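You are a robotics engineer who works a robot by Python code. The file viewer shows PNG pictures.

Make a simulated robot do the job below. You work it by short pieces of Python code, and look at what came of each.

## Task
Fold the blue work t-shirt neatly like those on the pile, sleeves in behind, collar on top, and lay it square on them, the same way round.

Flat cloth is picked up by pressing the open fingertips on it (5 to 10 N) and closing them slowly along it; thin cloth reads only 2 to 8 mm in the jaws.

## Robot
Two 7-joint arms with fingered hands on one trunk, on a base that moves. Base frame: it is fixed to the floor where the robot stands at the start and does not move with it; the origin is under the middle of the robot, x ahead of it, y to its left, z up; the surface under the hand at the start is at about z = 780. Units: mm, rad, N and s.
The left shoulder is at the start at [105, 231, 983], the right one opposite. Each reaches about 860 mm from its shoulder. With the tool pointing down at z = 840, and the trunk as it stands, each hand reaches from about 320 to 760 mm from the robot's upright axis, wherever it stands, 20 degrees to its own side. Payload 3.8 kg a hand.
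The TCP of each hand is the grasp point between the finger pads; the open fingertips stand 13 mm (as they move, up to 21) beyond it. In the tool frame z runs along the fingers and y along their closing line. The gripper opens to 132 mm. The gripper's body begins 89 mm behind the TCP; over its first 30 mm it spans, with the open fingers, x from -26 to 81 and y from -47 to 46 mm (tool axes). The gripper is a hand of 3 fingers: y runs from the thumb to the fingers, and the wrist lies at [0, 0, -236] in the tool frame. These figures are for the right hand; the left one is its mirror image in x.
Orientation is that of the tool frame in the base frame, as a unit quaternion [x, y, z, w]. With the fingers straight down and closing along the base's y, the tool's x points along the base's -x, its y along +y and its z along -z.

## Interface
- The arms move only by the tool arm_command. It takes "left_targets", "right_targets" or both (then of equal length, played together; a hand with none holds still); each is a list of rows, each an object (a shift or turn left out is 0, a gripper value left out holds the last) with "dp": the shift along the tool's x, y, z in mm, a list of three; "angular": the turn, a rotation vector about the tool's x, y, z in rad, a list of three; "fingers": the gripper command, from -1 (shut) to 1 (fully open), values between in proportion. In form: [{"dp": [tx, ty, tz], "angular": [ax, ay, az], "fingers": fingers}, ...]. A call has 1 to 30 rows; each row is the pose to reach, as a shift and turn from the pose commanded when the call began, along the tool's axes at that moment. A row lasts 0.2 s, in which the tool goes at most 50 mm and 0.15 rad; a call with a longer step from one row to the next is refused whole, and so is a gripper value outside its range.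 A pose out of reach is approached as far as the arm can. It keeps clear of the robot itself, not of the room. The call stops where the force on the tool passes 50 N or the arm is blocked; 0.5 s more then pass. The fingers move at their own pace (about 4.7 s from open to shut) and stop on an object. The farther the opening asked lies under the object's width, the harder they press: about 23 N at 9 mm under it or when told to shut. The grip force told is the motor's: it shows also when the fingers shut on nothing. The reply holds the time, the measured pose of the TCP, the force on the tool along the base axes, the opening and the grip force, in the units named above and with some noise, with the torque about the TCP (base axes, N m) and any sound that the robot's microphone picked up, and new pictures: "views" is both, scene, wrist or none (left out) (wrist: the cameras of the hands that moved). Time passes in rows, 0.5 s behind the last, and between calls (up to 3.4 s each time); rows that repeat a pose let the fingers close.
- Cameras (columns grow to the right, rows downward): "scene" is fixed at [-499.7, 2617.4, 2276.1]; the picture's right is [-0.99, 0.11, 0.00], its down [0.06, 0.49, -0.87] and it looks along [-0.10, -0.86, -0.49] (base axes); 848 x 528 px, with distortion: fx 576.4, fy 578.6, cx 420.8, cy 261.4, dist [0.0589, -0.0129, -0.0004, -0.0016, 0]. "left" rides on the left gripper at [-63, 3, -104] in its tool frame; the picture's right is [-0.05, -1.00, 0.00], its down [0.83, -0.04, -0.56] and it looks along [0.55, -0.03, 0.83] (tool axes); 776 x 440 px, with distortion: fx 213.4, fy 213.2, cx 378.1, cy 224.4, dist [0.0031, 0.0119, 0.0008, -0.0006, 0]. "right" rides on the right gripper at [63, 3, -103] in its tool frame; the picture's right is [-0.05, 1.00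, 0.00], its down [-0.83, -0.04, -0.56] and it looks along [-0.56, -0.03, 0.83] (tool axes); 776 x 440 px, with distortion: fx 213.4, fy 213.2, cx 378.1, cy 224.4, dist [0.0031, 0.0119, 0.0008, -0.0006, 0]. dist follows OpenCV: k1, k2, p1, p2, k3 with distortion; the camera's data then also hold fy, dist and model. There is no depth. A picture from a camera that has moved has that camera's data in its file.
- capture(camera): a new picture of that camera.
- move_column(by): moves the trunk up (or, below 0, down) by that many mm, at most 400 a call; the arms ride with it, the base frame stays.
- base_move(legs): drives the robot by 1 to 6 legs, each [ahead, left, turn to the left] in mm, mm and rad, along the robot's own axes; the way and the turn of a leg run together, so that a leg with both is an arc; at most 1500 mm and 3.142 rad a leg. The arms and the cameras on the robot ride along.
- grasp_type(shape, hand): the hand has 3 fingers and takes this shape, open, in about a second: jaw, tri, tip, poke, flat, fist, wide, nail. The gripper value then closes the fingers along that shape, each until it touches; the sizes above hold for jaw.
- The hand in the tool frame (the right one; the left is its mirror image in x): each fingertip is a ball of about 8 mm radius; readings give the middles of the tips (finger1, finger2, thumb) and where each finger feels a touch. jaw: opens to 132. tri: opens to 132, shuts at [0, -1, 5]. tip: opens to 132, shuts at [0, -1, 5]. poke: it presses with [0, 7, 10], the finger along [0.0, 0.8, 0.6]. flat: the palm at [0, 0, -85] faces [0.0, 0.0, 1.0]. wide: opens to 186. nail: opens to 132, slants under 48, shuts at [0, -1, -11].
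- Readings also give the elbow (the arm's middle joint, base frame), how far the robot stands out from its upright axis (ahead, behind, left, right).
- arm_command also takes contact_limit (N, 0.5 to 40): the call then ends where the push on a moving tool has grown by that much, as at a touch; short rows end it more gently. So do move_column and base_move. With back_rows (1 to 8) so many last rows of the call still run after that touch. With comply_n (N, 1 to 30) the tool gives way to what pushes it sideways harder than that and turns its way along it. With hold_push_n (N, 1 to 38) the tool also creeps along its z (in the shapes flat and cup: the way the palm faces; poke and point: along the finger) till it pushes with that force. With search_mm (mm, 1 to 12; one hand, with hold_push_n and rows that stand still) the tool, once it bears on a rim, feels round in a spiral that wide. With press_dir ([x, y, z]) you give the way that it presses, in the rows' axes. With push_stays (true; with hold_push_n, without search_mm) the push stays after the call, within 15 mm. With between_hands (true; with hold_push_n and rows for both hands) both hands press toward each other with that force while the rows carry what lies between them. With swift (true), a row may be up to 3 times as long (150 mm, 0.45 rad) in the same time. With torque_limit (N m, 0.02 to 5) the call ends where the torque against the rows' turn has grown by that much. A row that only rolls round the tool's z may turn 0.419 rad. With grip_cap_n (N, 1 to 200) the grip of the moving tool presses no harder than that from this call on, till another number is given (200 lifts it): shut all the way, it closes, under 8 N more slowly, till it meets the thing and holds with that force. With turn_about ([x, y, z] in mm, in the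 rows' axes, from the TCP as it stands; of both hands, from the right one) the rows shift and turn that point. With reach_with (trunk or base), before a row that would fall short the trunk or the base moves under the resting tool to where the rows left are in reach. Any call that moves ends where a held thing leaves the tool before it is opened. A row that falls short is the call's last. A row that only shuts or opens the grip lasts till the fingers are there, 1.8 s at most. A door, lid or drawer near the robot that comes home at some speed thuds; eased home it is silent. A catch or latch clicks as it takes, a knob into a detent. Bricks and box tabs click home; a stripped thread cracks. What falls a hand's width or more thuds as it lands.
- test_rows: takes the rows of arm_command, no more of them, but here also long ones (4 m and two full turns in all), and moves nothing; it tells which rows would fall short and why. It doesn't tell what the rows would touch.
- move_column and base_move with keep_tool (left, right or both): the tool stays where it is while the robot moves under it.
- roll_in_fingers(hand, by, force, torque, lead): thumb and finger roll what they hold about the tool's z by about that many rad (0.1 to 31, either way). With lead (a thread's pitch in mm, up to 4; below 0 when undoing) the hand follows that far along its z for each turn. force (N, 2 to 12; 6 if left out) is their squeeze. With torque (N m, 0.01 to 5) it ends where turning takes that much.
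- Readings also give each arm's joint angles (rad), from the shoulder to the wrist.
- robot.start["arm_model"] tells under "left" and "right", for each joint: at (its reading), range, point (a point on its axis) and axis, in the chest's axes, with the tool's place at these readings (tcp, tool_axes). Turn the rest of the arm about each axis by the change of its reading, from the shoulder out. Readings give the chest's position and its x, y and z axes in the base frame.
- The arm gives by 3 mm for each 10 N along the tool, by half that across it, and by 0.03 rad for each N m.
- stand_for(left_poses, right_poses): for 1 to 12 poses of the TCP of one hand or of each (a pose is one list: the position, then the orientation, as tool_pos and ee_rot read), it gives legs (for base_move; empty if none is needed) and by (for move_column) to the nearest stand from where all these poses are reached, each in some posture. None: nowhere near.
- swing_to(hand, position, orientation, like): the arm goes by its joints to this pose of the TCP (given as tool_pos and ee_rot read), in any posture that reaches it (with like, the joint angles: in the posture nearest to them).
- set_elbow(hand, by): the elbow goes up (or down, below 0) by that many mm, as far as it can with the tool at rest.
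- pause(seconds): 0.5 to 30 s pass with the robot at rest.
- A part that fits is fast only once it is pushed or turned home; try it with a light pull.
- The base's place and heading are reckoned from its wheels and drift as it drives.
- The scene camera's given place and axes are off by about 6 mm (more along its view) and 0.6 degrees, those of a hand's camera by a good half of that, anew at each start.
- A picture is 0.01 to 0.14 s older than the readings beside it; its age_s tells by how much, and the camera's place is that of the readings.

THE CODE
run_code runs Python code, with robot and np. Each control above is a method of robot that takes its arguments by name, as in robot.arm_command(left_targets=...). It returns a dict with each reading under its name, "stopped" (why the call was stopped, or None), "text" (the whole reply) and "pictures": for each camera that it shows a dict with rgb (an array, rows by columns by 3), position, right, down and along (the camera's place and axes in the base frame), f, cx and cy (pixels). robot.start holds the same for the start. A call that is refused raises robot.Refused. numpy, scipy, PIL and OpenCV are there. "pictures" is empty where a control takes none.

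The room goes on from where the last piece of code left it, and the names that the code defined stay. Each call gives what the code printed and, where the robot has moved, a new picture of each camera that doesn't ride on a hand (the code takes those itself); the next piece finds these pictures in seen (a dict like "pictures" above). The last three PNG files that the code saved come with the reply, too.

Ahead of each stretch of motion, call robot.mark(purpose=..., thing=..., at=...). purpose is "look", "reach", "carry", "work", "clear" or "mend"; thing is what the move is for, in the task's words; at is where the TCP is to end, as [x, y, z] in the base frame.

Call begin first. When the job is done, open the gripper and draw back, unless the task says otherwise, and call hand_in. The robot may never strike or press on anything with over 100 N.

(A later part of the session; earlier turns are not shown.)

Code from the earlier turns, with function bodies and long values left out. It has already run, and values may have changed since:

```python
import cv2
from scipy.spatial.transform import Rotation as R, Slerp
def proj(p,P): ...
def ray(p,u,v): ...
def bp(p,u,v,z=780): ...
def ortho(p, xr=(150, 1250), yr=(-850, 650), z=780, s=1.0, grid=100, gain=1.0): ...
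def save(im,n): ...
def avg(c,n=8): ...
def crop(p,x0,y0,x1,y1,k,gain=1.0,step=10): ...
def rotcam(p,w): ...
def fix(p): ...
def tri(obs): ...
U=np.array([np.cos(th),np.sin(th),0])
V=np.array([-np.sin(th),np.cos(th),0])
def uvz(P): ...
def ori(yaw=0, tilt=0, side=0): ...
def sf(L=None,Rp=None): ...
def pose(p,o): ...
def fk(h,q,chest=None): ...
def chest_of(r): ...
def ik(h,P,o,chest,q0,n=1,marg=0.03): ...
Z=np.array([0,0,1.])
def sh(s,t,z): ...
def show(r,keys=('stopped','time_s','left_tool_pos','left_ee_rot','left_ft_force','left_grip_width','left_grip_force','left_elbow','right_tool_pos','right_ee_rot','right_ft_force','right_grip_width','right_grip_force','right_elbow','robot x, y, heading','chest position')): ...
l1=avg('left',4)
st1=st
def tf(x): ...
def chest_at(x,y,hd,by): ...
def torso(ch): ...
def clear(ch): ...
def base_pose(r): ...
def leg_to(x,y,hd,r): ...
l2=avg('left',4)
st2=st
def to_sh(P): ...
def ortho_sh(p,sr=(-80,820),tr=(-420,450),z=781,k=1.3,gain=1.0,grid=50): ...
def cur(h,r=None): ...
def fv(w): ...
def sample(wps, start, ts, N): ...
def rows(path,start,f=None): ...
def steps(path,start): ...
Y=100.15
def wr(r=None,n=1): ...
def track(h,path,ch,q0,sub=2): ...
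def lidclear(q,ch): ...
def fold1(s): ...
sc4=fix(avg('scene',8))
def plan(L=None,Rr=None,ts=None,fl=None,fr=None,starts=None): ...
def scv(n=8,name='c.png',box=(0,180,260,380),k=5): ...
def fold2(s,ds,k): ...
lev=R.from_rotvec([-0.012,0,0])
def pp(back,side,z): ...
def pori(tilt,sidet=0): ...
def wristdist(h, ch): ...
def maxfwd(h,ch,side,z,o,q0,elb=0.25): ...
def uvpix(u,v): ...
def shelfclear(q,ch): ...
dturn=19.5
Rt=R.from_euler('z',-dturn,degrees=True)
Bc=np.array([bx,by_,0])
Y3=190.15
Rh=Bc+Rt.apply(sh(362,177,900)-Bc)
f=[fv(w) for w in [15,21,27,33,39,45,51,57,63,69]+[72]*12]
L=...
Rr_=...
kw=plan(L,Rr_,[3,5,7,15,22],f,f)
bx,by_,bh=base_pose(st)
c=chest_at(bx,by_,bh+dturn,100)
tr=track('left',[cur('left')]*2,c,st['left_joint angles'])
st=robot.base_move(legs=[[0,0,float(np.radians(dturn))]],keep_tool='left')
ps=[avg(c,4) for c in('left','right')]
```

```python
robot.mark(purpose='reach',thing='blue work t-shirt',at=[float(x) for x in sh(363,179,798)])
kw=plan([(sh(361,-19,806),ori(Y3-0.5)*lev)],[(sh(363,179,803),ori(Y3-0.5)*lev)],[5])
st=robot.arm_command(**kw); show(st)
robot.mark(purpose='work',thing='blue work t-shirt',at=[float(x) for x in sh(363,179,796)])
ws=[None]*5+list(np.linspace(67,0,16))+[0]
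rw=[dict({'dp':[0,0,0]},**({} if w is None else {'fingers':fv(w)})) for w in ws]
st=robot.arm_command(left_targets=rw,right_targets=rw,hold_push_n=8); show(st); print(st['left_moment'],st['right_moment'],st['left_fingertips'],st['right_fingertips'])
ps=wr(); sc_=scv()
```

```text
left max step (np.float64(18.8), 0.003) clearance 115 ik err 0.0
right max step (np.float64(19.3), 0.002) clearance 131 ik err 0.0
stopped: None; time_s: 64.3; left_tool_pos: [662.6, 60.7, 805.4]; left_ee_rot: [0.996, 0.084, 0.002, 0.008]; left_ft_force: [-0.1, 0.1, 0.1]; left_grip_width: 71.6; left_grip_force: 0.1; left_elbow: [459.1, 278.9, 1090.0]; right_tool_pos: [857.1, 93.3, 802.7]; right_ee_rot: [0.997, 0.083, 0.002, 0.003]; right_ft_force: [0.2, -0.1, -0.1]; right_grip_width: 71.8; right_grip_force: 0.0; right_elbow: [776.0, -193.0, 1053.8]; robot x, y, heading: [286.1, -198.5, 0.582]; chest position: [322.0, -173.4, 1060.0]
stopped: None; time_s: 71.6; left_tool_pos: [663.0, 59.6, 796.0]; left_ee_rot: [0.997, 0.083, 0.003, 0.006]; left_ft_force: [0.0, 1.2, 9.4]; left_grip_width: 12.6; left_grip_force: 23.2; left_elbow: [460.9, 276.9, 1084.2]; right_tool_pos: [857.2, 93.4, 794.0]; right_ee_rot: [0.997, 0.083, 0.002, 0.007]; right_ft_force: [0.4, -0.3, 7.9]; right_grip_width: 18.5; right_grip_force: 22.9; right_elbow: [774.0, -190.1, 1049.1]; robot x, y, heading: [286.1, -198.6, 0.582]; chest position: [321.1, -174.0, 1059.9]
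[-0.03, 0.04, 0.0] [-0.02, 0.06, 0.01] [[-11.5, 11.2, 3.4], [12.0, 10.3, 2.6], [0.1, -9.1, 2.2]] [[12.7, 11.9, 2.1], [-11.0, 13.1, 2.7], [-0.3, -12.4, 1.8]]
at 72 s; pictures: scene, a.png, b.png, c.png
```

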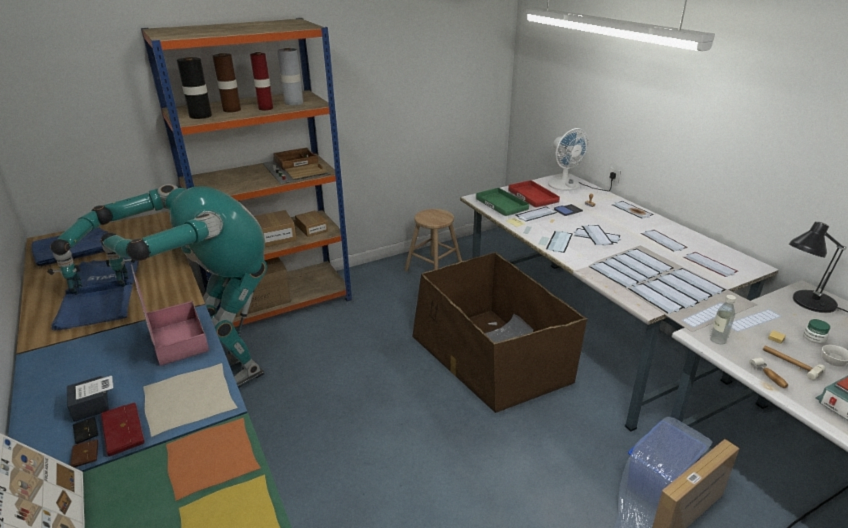

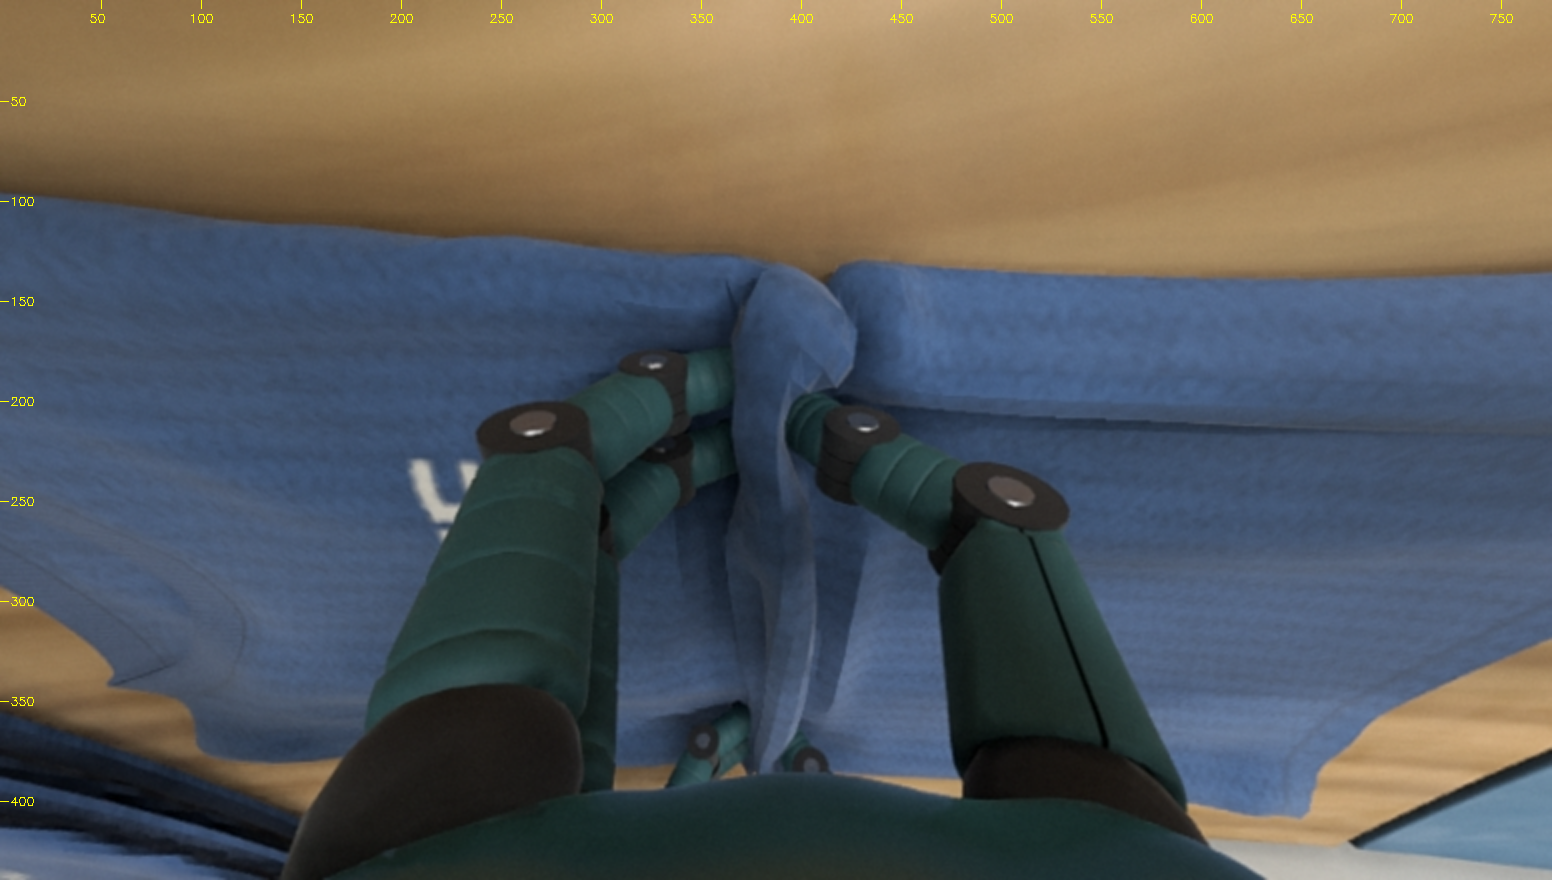

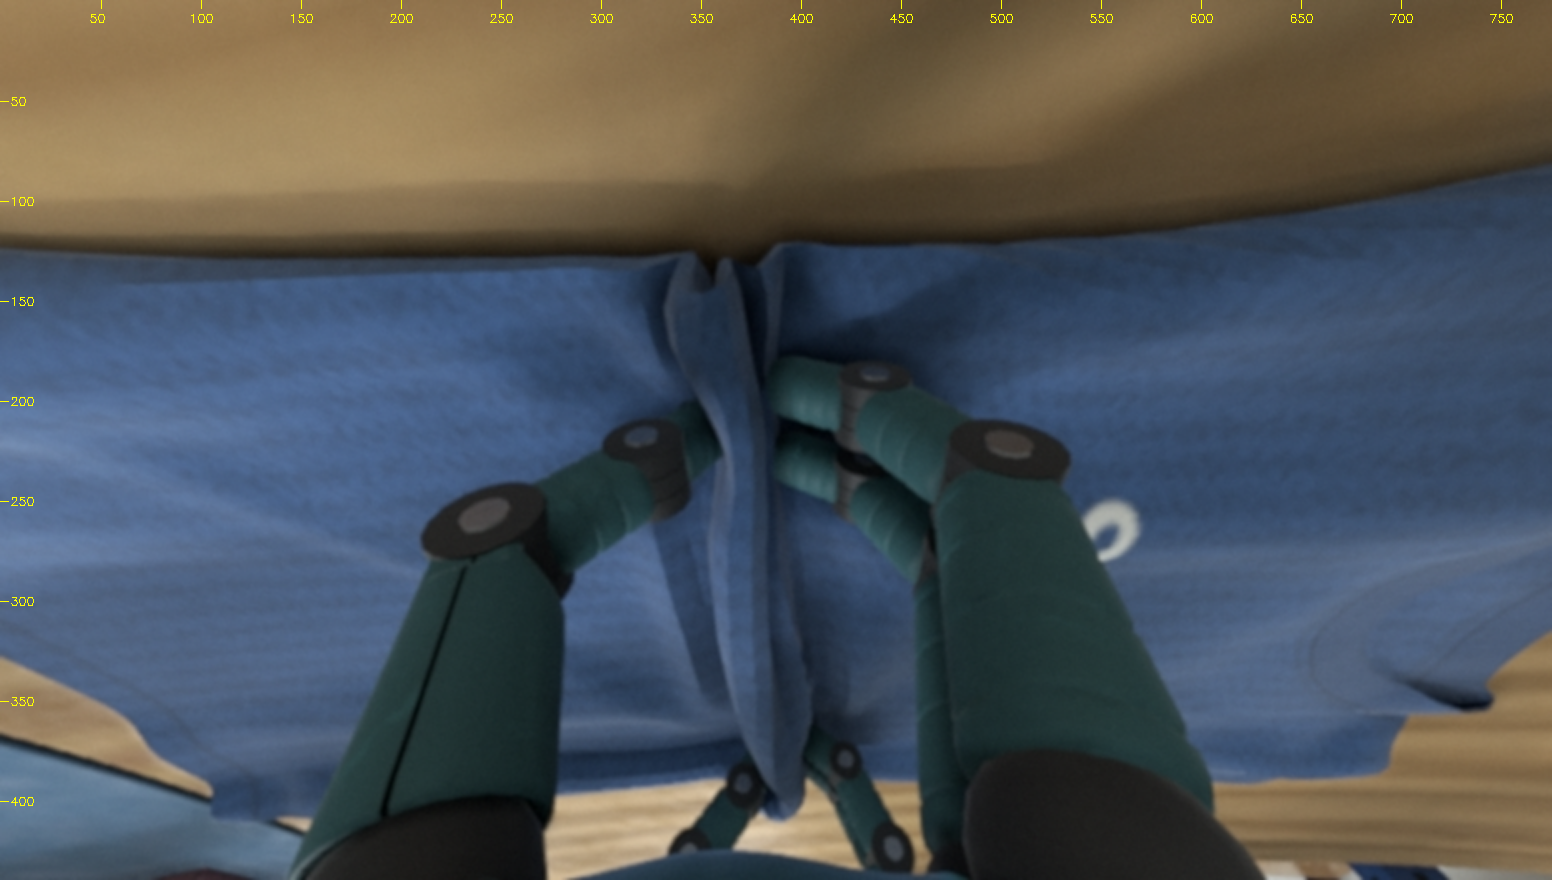

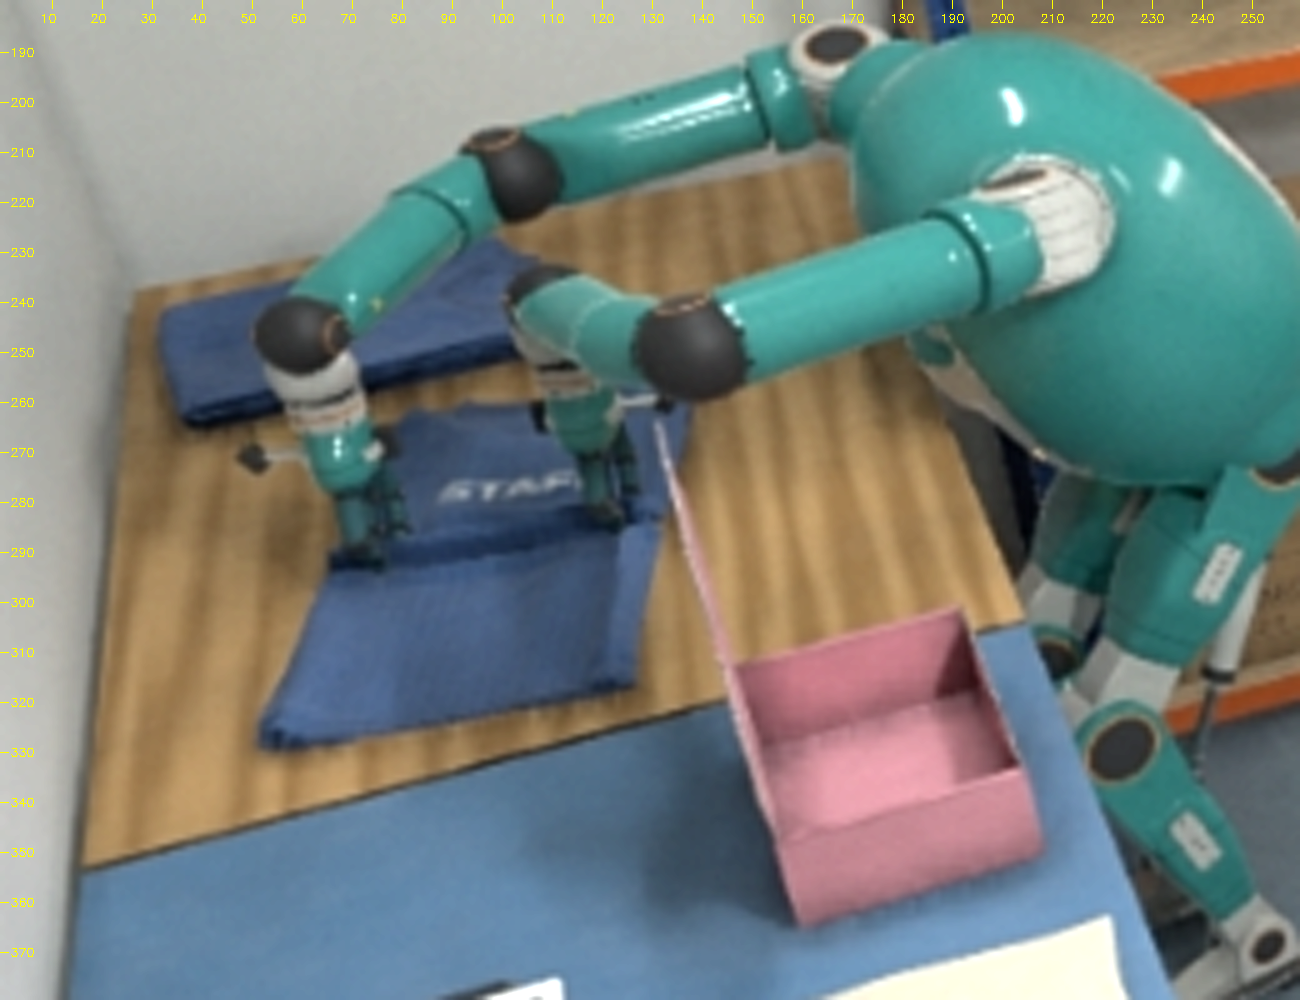

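```python
robot.mark(purpose='carry',thing='blue work t-shirt',at=[float(x) for x in pp(30,-99,835)])
pL,oL=cur('left'); pR,oR=cur('right')
kw=plan([(pL+[0,0,20],oL),(pL+[0,0,140],oL)],[(pR+[0,0,20],oR),(pR+[0,0,140],oR)],[2,8])
st=robot.arm_command(**kw); show(st)
ok=st['left_grip_width']>6 and st['right_grip_width']>6 and not st['stopped']
ps=wr(); sc_=scv()
```

```text
left max step (np.float64(26.2), 0.0) clearance 114 ik err 0.2
right max step (np.float64(26.2), 0.0) clearance 130 ik err 0.2
stopped: None; time_s: 73.7; left_tool_pos: [663.1, 59.8, 932.3]; left_ee_rot: [0.996, 0.084, 0.001, 0.009]; left_ft_force: [0.2, 0.3, -0.1]; left_grip_width: 10.5; left_grip_force: 23.6; left_elbow: [450.2, 273.0, 1152.1]; right_tool_pos: [858.1, 92.9, 928.7]; right_ee_rot: [0.997, 0.083, 0.001, 0.008]; right_ft_force: [-0.1, 0.0, -0.6]; right_grip_width: 13.7; right_grip_force: 23.2; right_elbow: [767.1, -185.0, 1118.9]; robot x, y, heading: [286.1, -198.6, 0.582]; chest position: [322.2, -173.6, 1059.9]
at 74 s; pictures: scene, a.png, b.png, c.png
```

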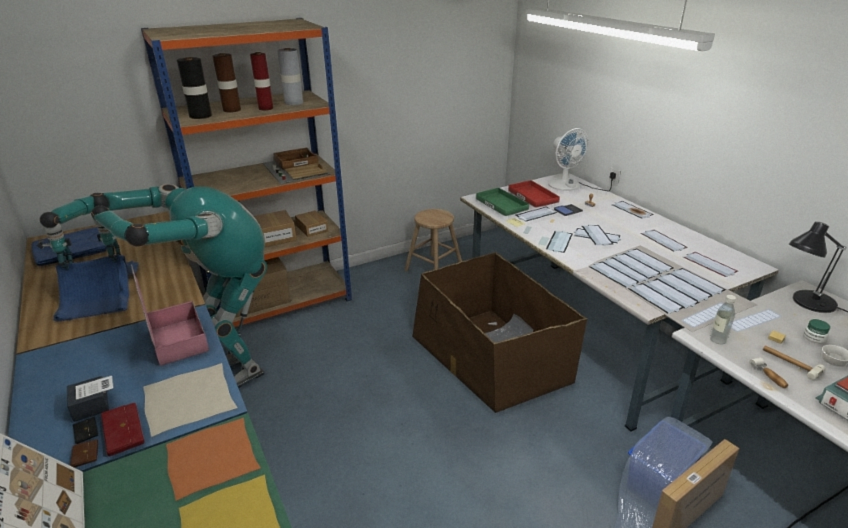

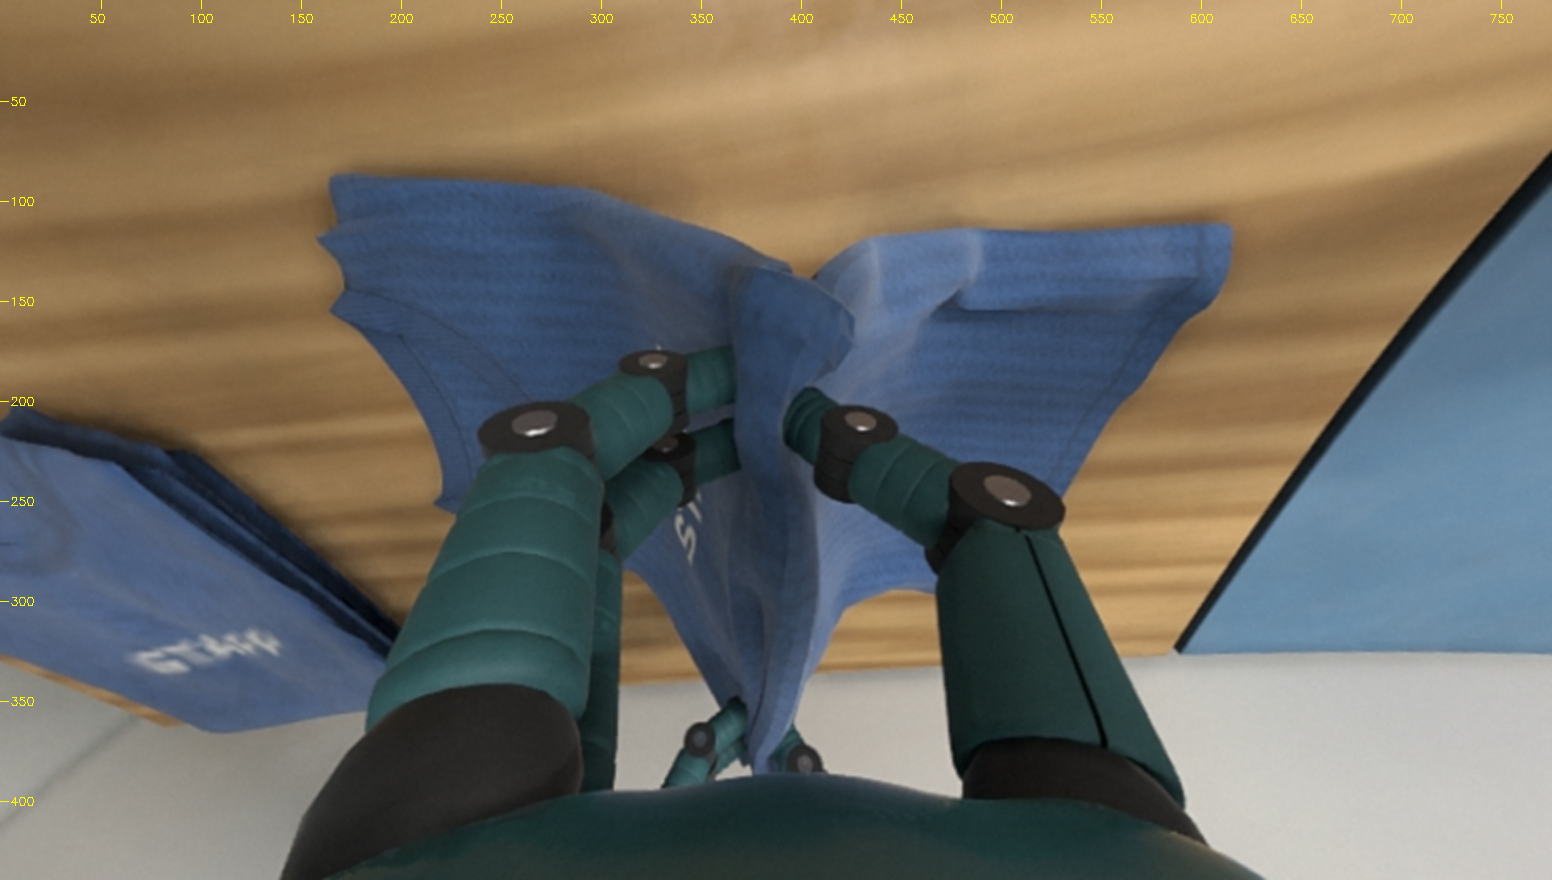

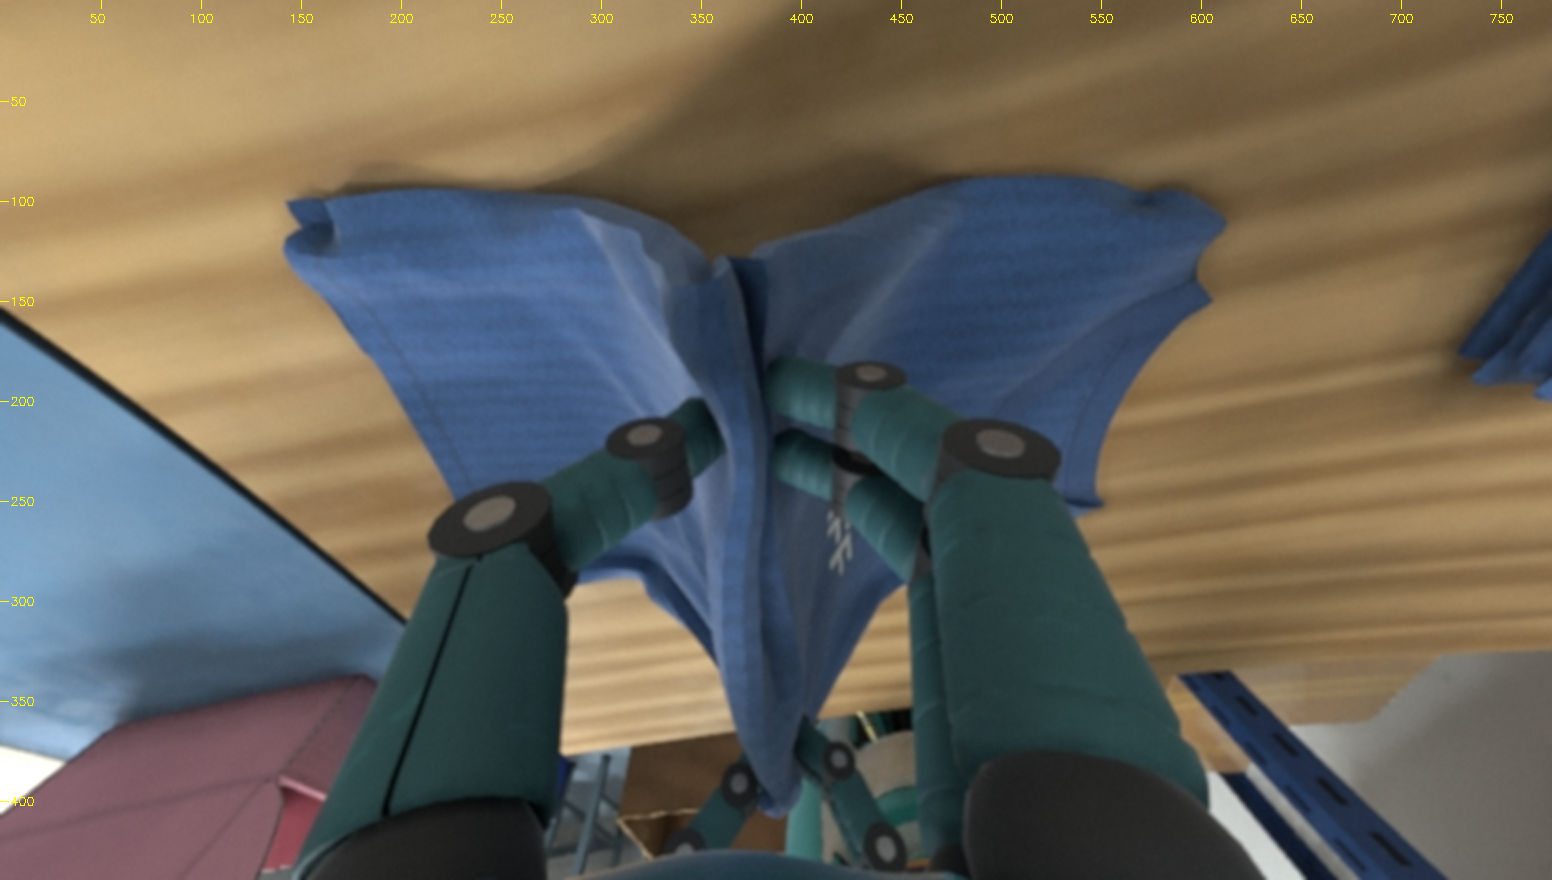

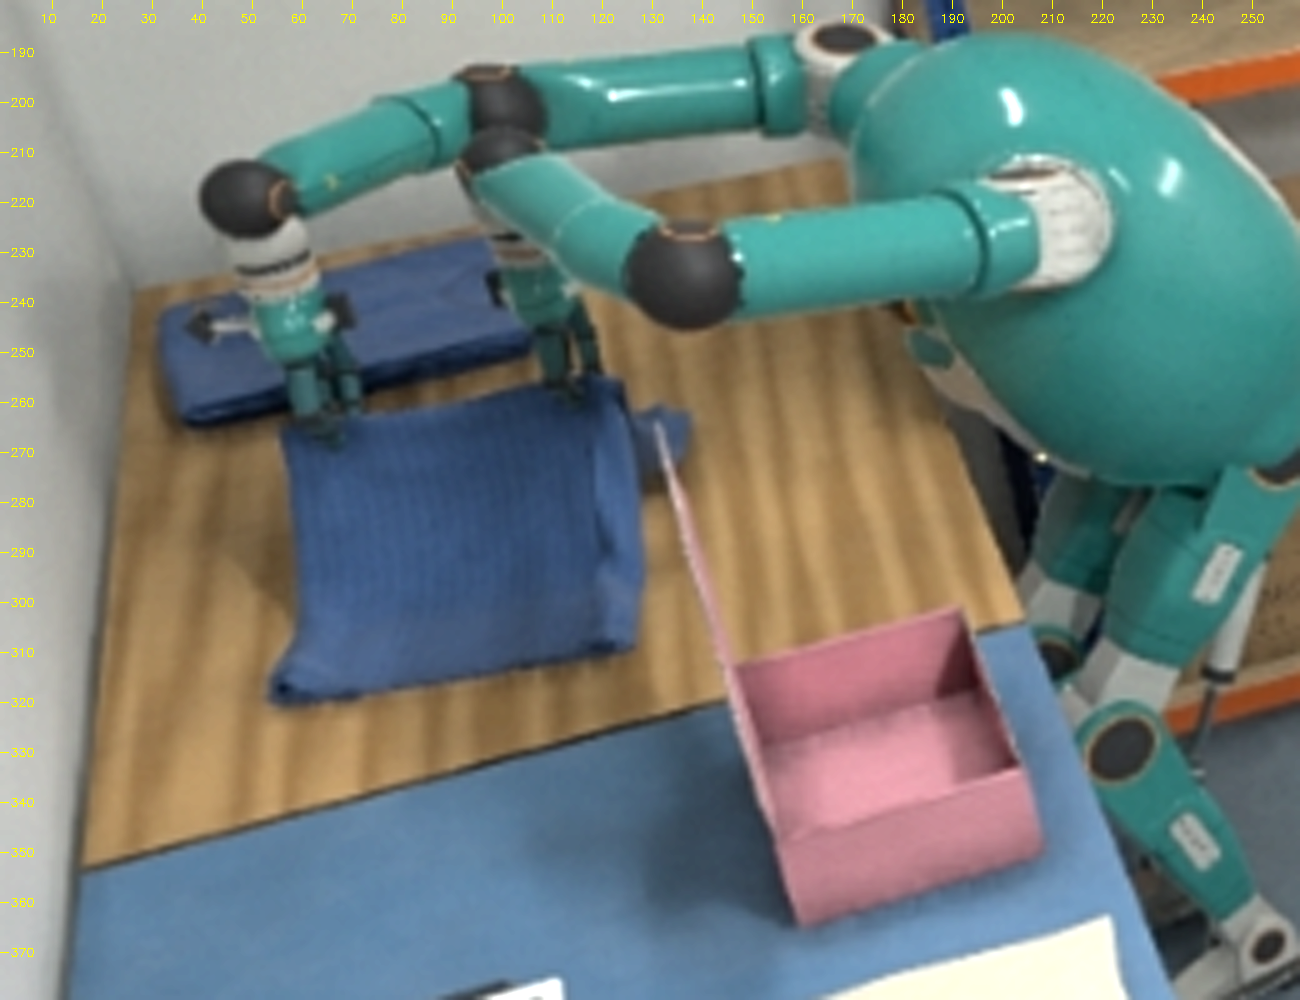

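```python
bx,by_,bh=base_pose(st); c=chest_at(bx,by_,bh,220)
for h in ('left','right'):
    p,o=cur(h); tr=track(h,[(p+[0,0,120],o)]*3,c,st[h+'_joint angles']); print(h,tr[-1][0].round(2),round(tr[-1][1],1))
    assert tr[-1][1]<1
st=robot.move_column(by=120); show(st); print(st['chest axes'],st['trunk travel left (down, up)'],st['stands out'])
ps=wr(); sc5=scv(16,box=(0,140,300,400),k=4); st5=st
```

```text
left [ 2.13  0.76 -1.36  1.67 -1.27  1.57  2.53] 0.0
right [ 2.07  0.49 -1.3   0.68 -1.49  1.73 -0.52] 0.0
stopped: None; time_s: 75.8; left_tool_pos: [664.1, 61.5, 1016.1]; left_ee_rot: [0.997, 0.083, 0.0, 0.007]; left_ft_force: [0.6, -0.9, 0.0]; left_grip_width: 10.5; left_grip_force: 22.5; left_elbow: [425.0, 245.9, 1258.0]; right_tool_pos: [859.2, 93.2, 1012.5]; right_ee_rot: [0.997, 0.083, 0.0, 0.006]; right_ft_force: [0.0, 0.2, -0.3]; right_grip_width: 13.4; right_grip_force: 23.5; right_elbow: [709.1, -161.0, 1212.0]; robot x, y, heading: [286.2, -198.5, 0.582]; chest position: [295.7, -190.9, 1150.9]
[[0.8037, 0.5267, -0.2767], [-0.5481, 0.8364, 0.0001], [0.2315, 0.1516, 0.961]] [-447.0, 35.0] [720.0, 280.0, 350.0, 300.0]
at 77 s; pictures: scene, a.png, b.png, c.png
```

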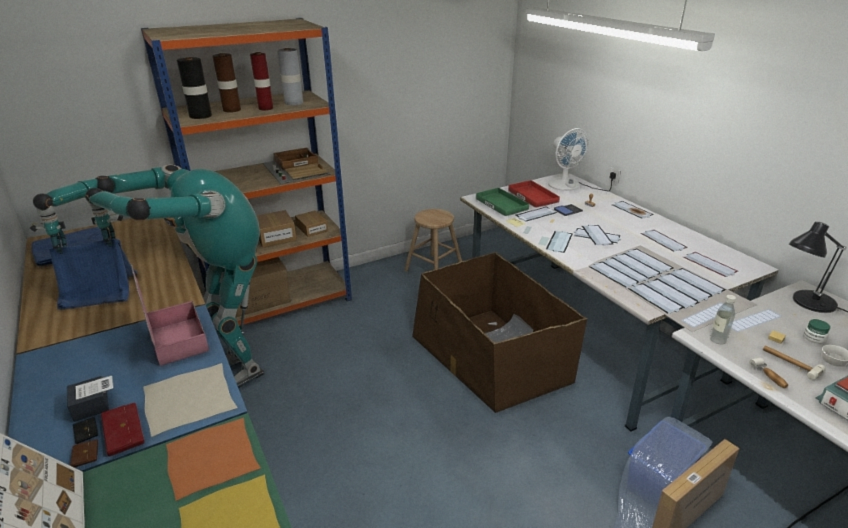

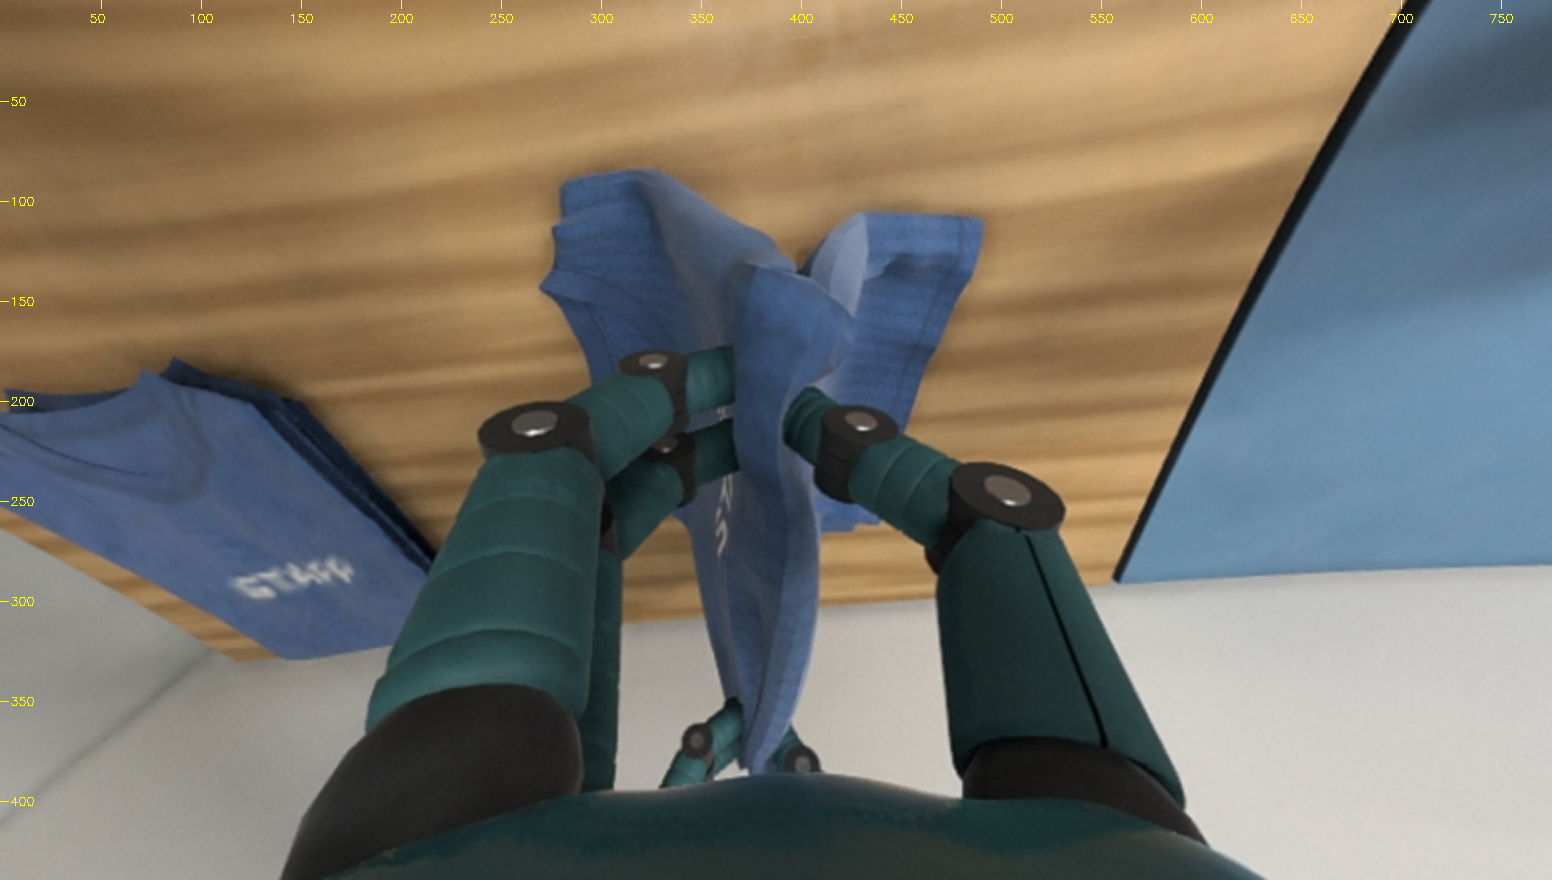

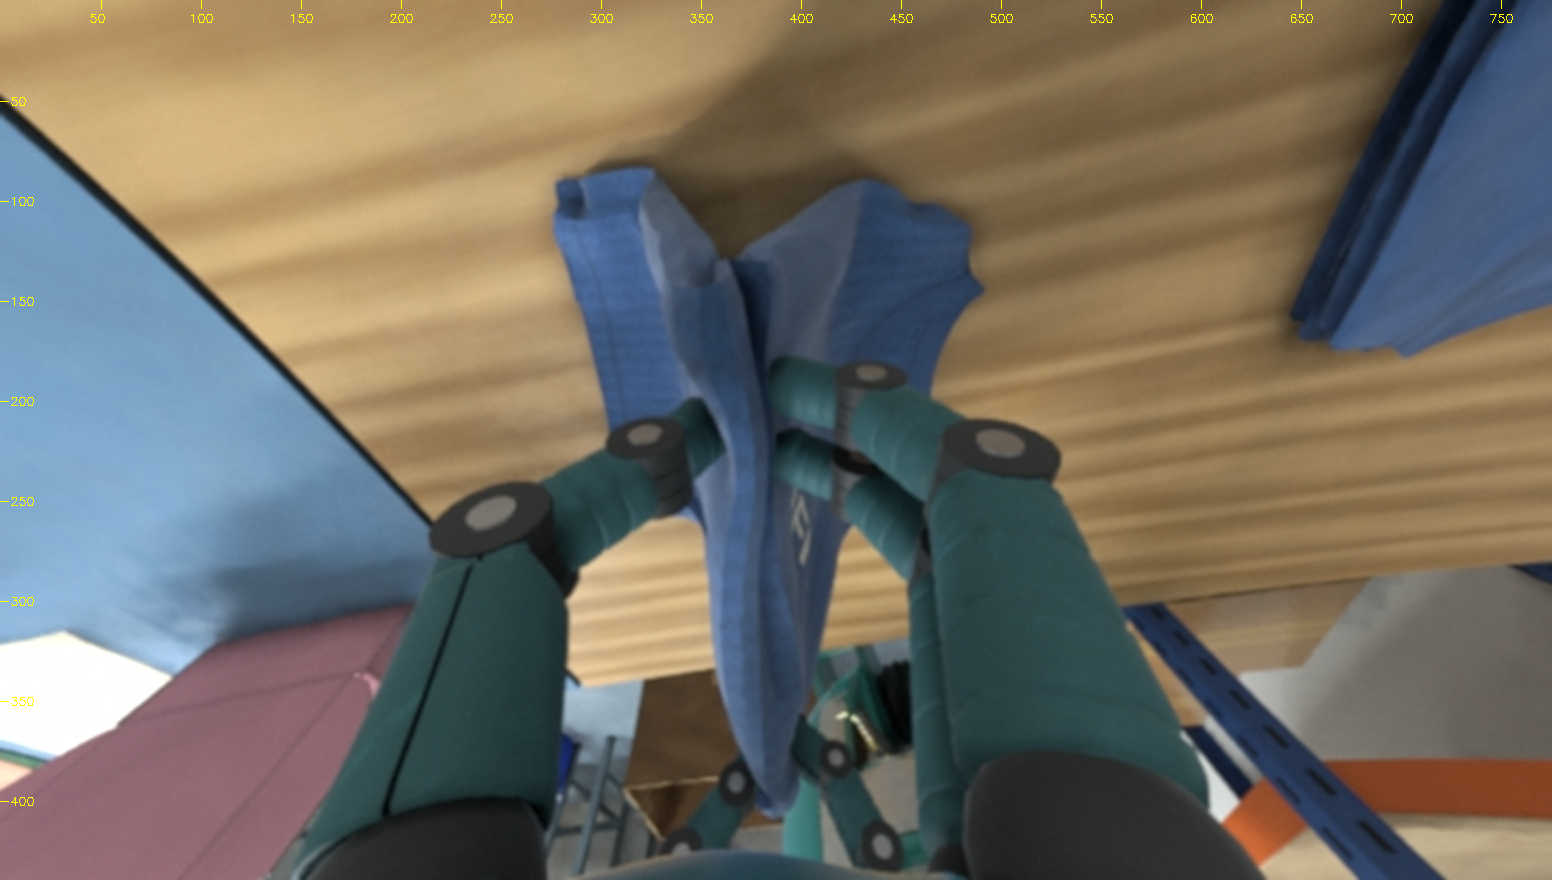

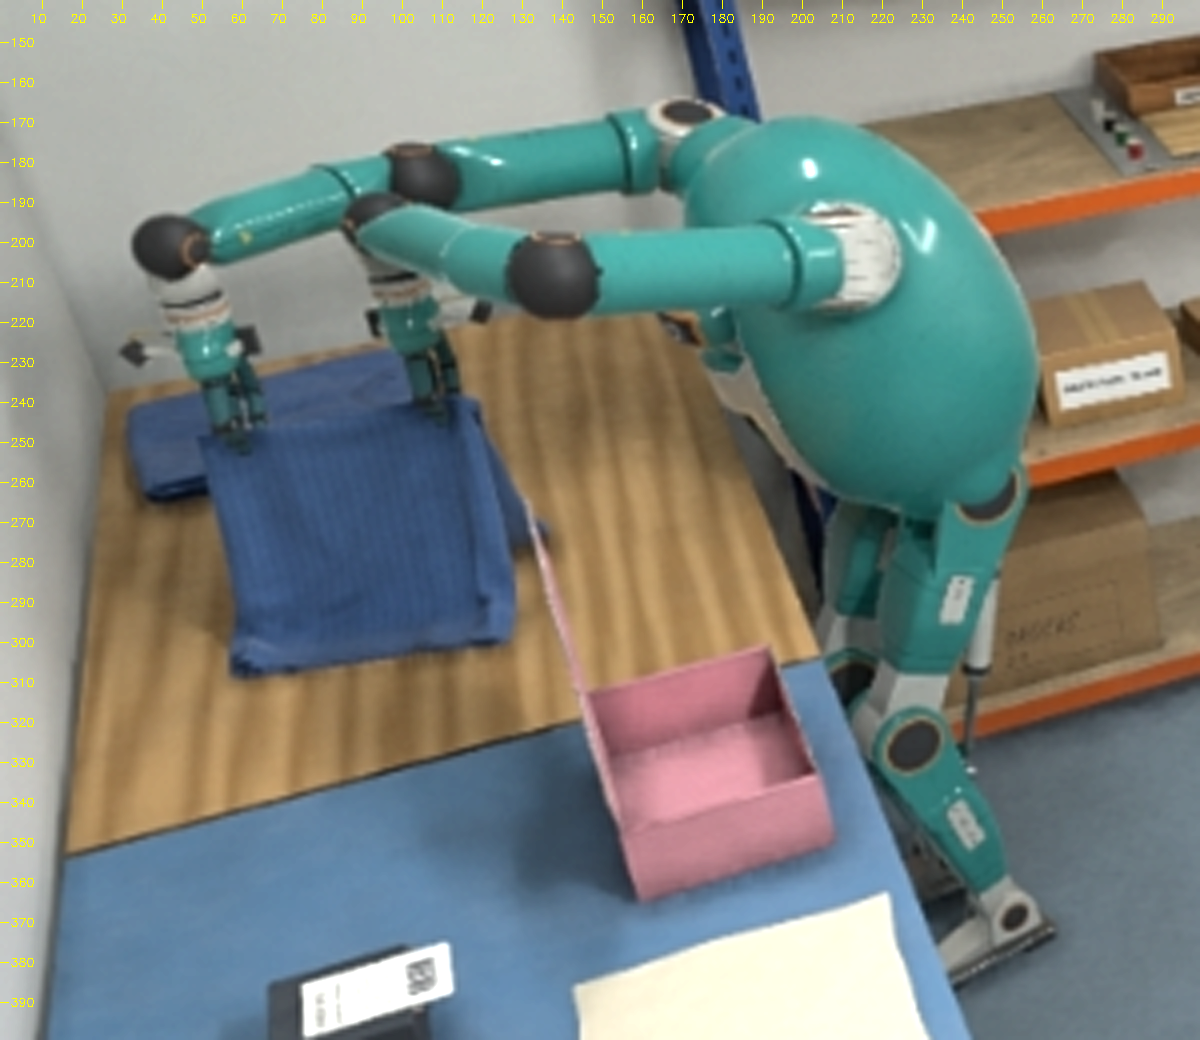

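```python
def chest_at(x,y,hd,by):
    K=[-100,0,100,186,220]
    cx=np.interp(by,K,[76,61.4,45,13,-3]); cz=np.interp(by,K,[872,966.3,1059.5,1151,1185]); tl=np.interp(by,K,[41.2,34.7,28.2,16.1,10])
    Rz=R.from_euler('z',hd,degrees=True)
    return Rz.apply([cx,0,cz])+[x,y,0],(Rz*R.from_euler('y',tl,degrees=True)).as_matrix()
def base_pose(r):
    c,A=chest_of(r); hd=np.arctan2(-A[0,1],A[1,1]); tl=np.degrees(np.arcsin(-A[2,0]))
    cx=np.interp(tl,[10,16.1,28.2,34.7,41.2],[-3,13,45,61.4,76])
    return c[0]-cx*np.cos(hd),c[1]-cx*np.sin(hd),np.degrees(hd)
bx,by_,bh=base_pose(st); print(bx,by_,bh)
found={}
def probe(L,Rp):
    legs,b=sf(L,Rp)
    if legs is None: return None
    d=np.zeros(3); h=bh
    for l in legs:
        d+=R.from_euler('z',h,degrees=True).apply([l[0],l[1],0]); h+=np.degrees(l[2])
    P=np.array([bx,by_,0])+d; key=(round(P@U),round(P@V),round(h),round(186+b)); found[key]=clear(chest_at(P[0],P[1],h,186+b)); return key
for back in [0,20,40,60,80,120]:
    for tilt,sd in [(45,-15),(55,-15),(60,-25)]:
        o=pori(tilt,sd); print(back,tilt,sd,probe([pose(pp(back,99,835),o)],[pose(pp(back,-99,835),o)]))
for v in (-200,-400,-600):
    for u in range(850,1100,25):
        for z in (830,1000):
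            probe([pose(u*U+(v+200)*V+z*Z,ori(110,20,20))],[pose(u*U+(v-200)*V+z*Z,ori(110,20,20))])
for k in sorted(found,key=lambda k:(k[3],k[0])): print(k,found[k])
```

```text
284.9070912665931 -197.97268445334808 33.237164739702976
0 45 -15 None
0 55 -15 None
0 60 -25 None
20 45 -15 None
20 55 -15 None
20 60 -25 None
40 45 -15 None
40 55 -15 None
40 60 -25 None
60 45 -15 None
60 55 -15 None
60 60 -25 None
80 45 -15 None
80 55 -15 None
80 60 -25 None
120 45 -15 (286, -343, 3, 186)
120 55 -15 None
120 60 -25 (286, -343, 3, 186)
(270, -270, 33, 186) (0, 169)
(270, -270, 18, 186) (0, 180)
(286, -343, 3, 186) (0, 118)
(286, -343, 33, 186) (0, 96)
(286, -343, 18, 186) (0, 107)
at 77 s; pictures: scene
```

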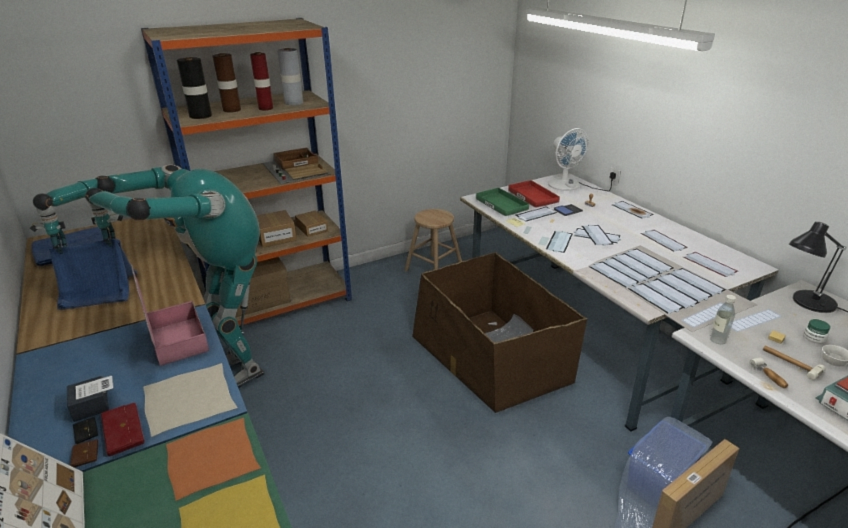

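```python
def overlay(p,ch,box,k,gain):
    im=crop(p,*box,k,gain,20); uv=proj(p,torso(ch)); uv=uv[np.isfinite(uv).all(1)]
    hull=cv2.convexHull((((uv-[box[0],box[1]])+.5)*k).astype('f4')).astype(int)
    cv2.polylines(im,[hull],True,(255,0,0),1)
    e=np.array([327*U+v*V+780*Z for v in np.linspace(-990,160,40)]); uv=proj(p,e); uv=uv[np.isfinite(uv).all(1)]
    cv2.polylines(im,[(((uv-[box[0],box[1]])+.5)*k).astype(int)],False,(255,255,0),1)
    return im
pr5=avg('right',4)
save(overlay(sc5,chest_of(st5),(150,150,280,300),7,1.8),'a.png')
save(np.hstack([overlay(l2,chest_of(st2),(370,220,560,400),4,1.3),overlay(l1,chest_of(st1),(370,200,560,380),4,1.3)]),'b.png')
save(overlay(sc4,chest_at(284.3,-197.9,13.8,100),(150,170,290,300),7,1.8),'c.png')
```

```text
at 77 s; pictures: a.png, b.png, c.png
```

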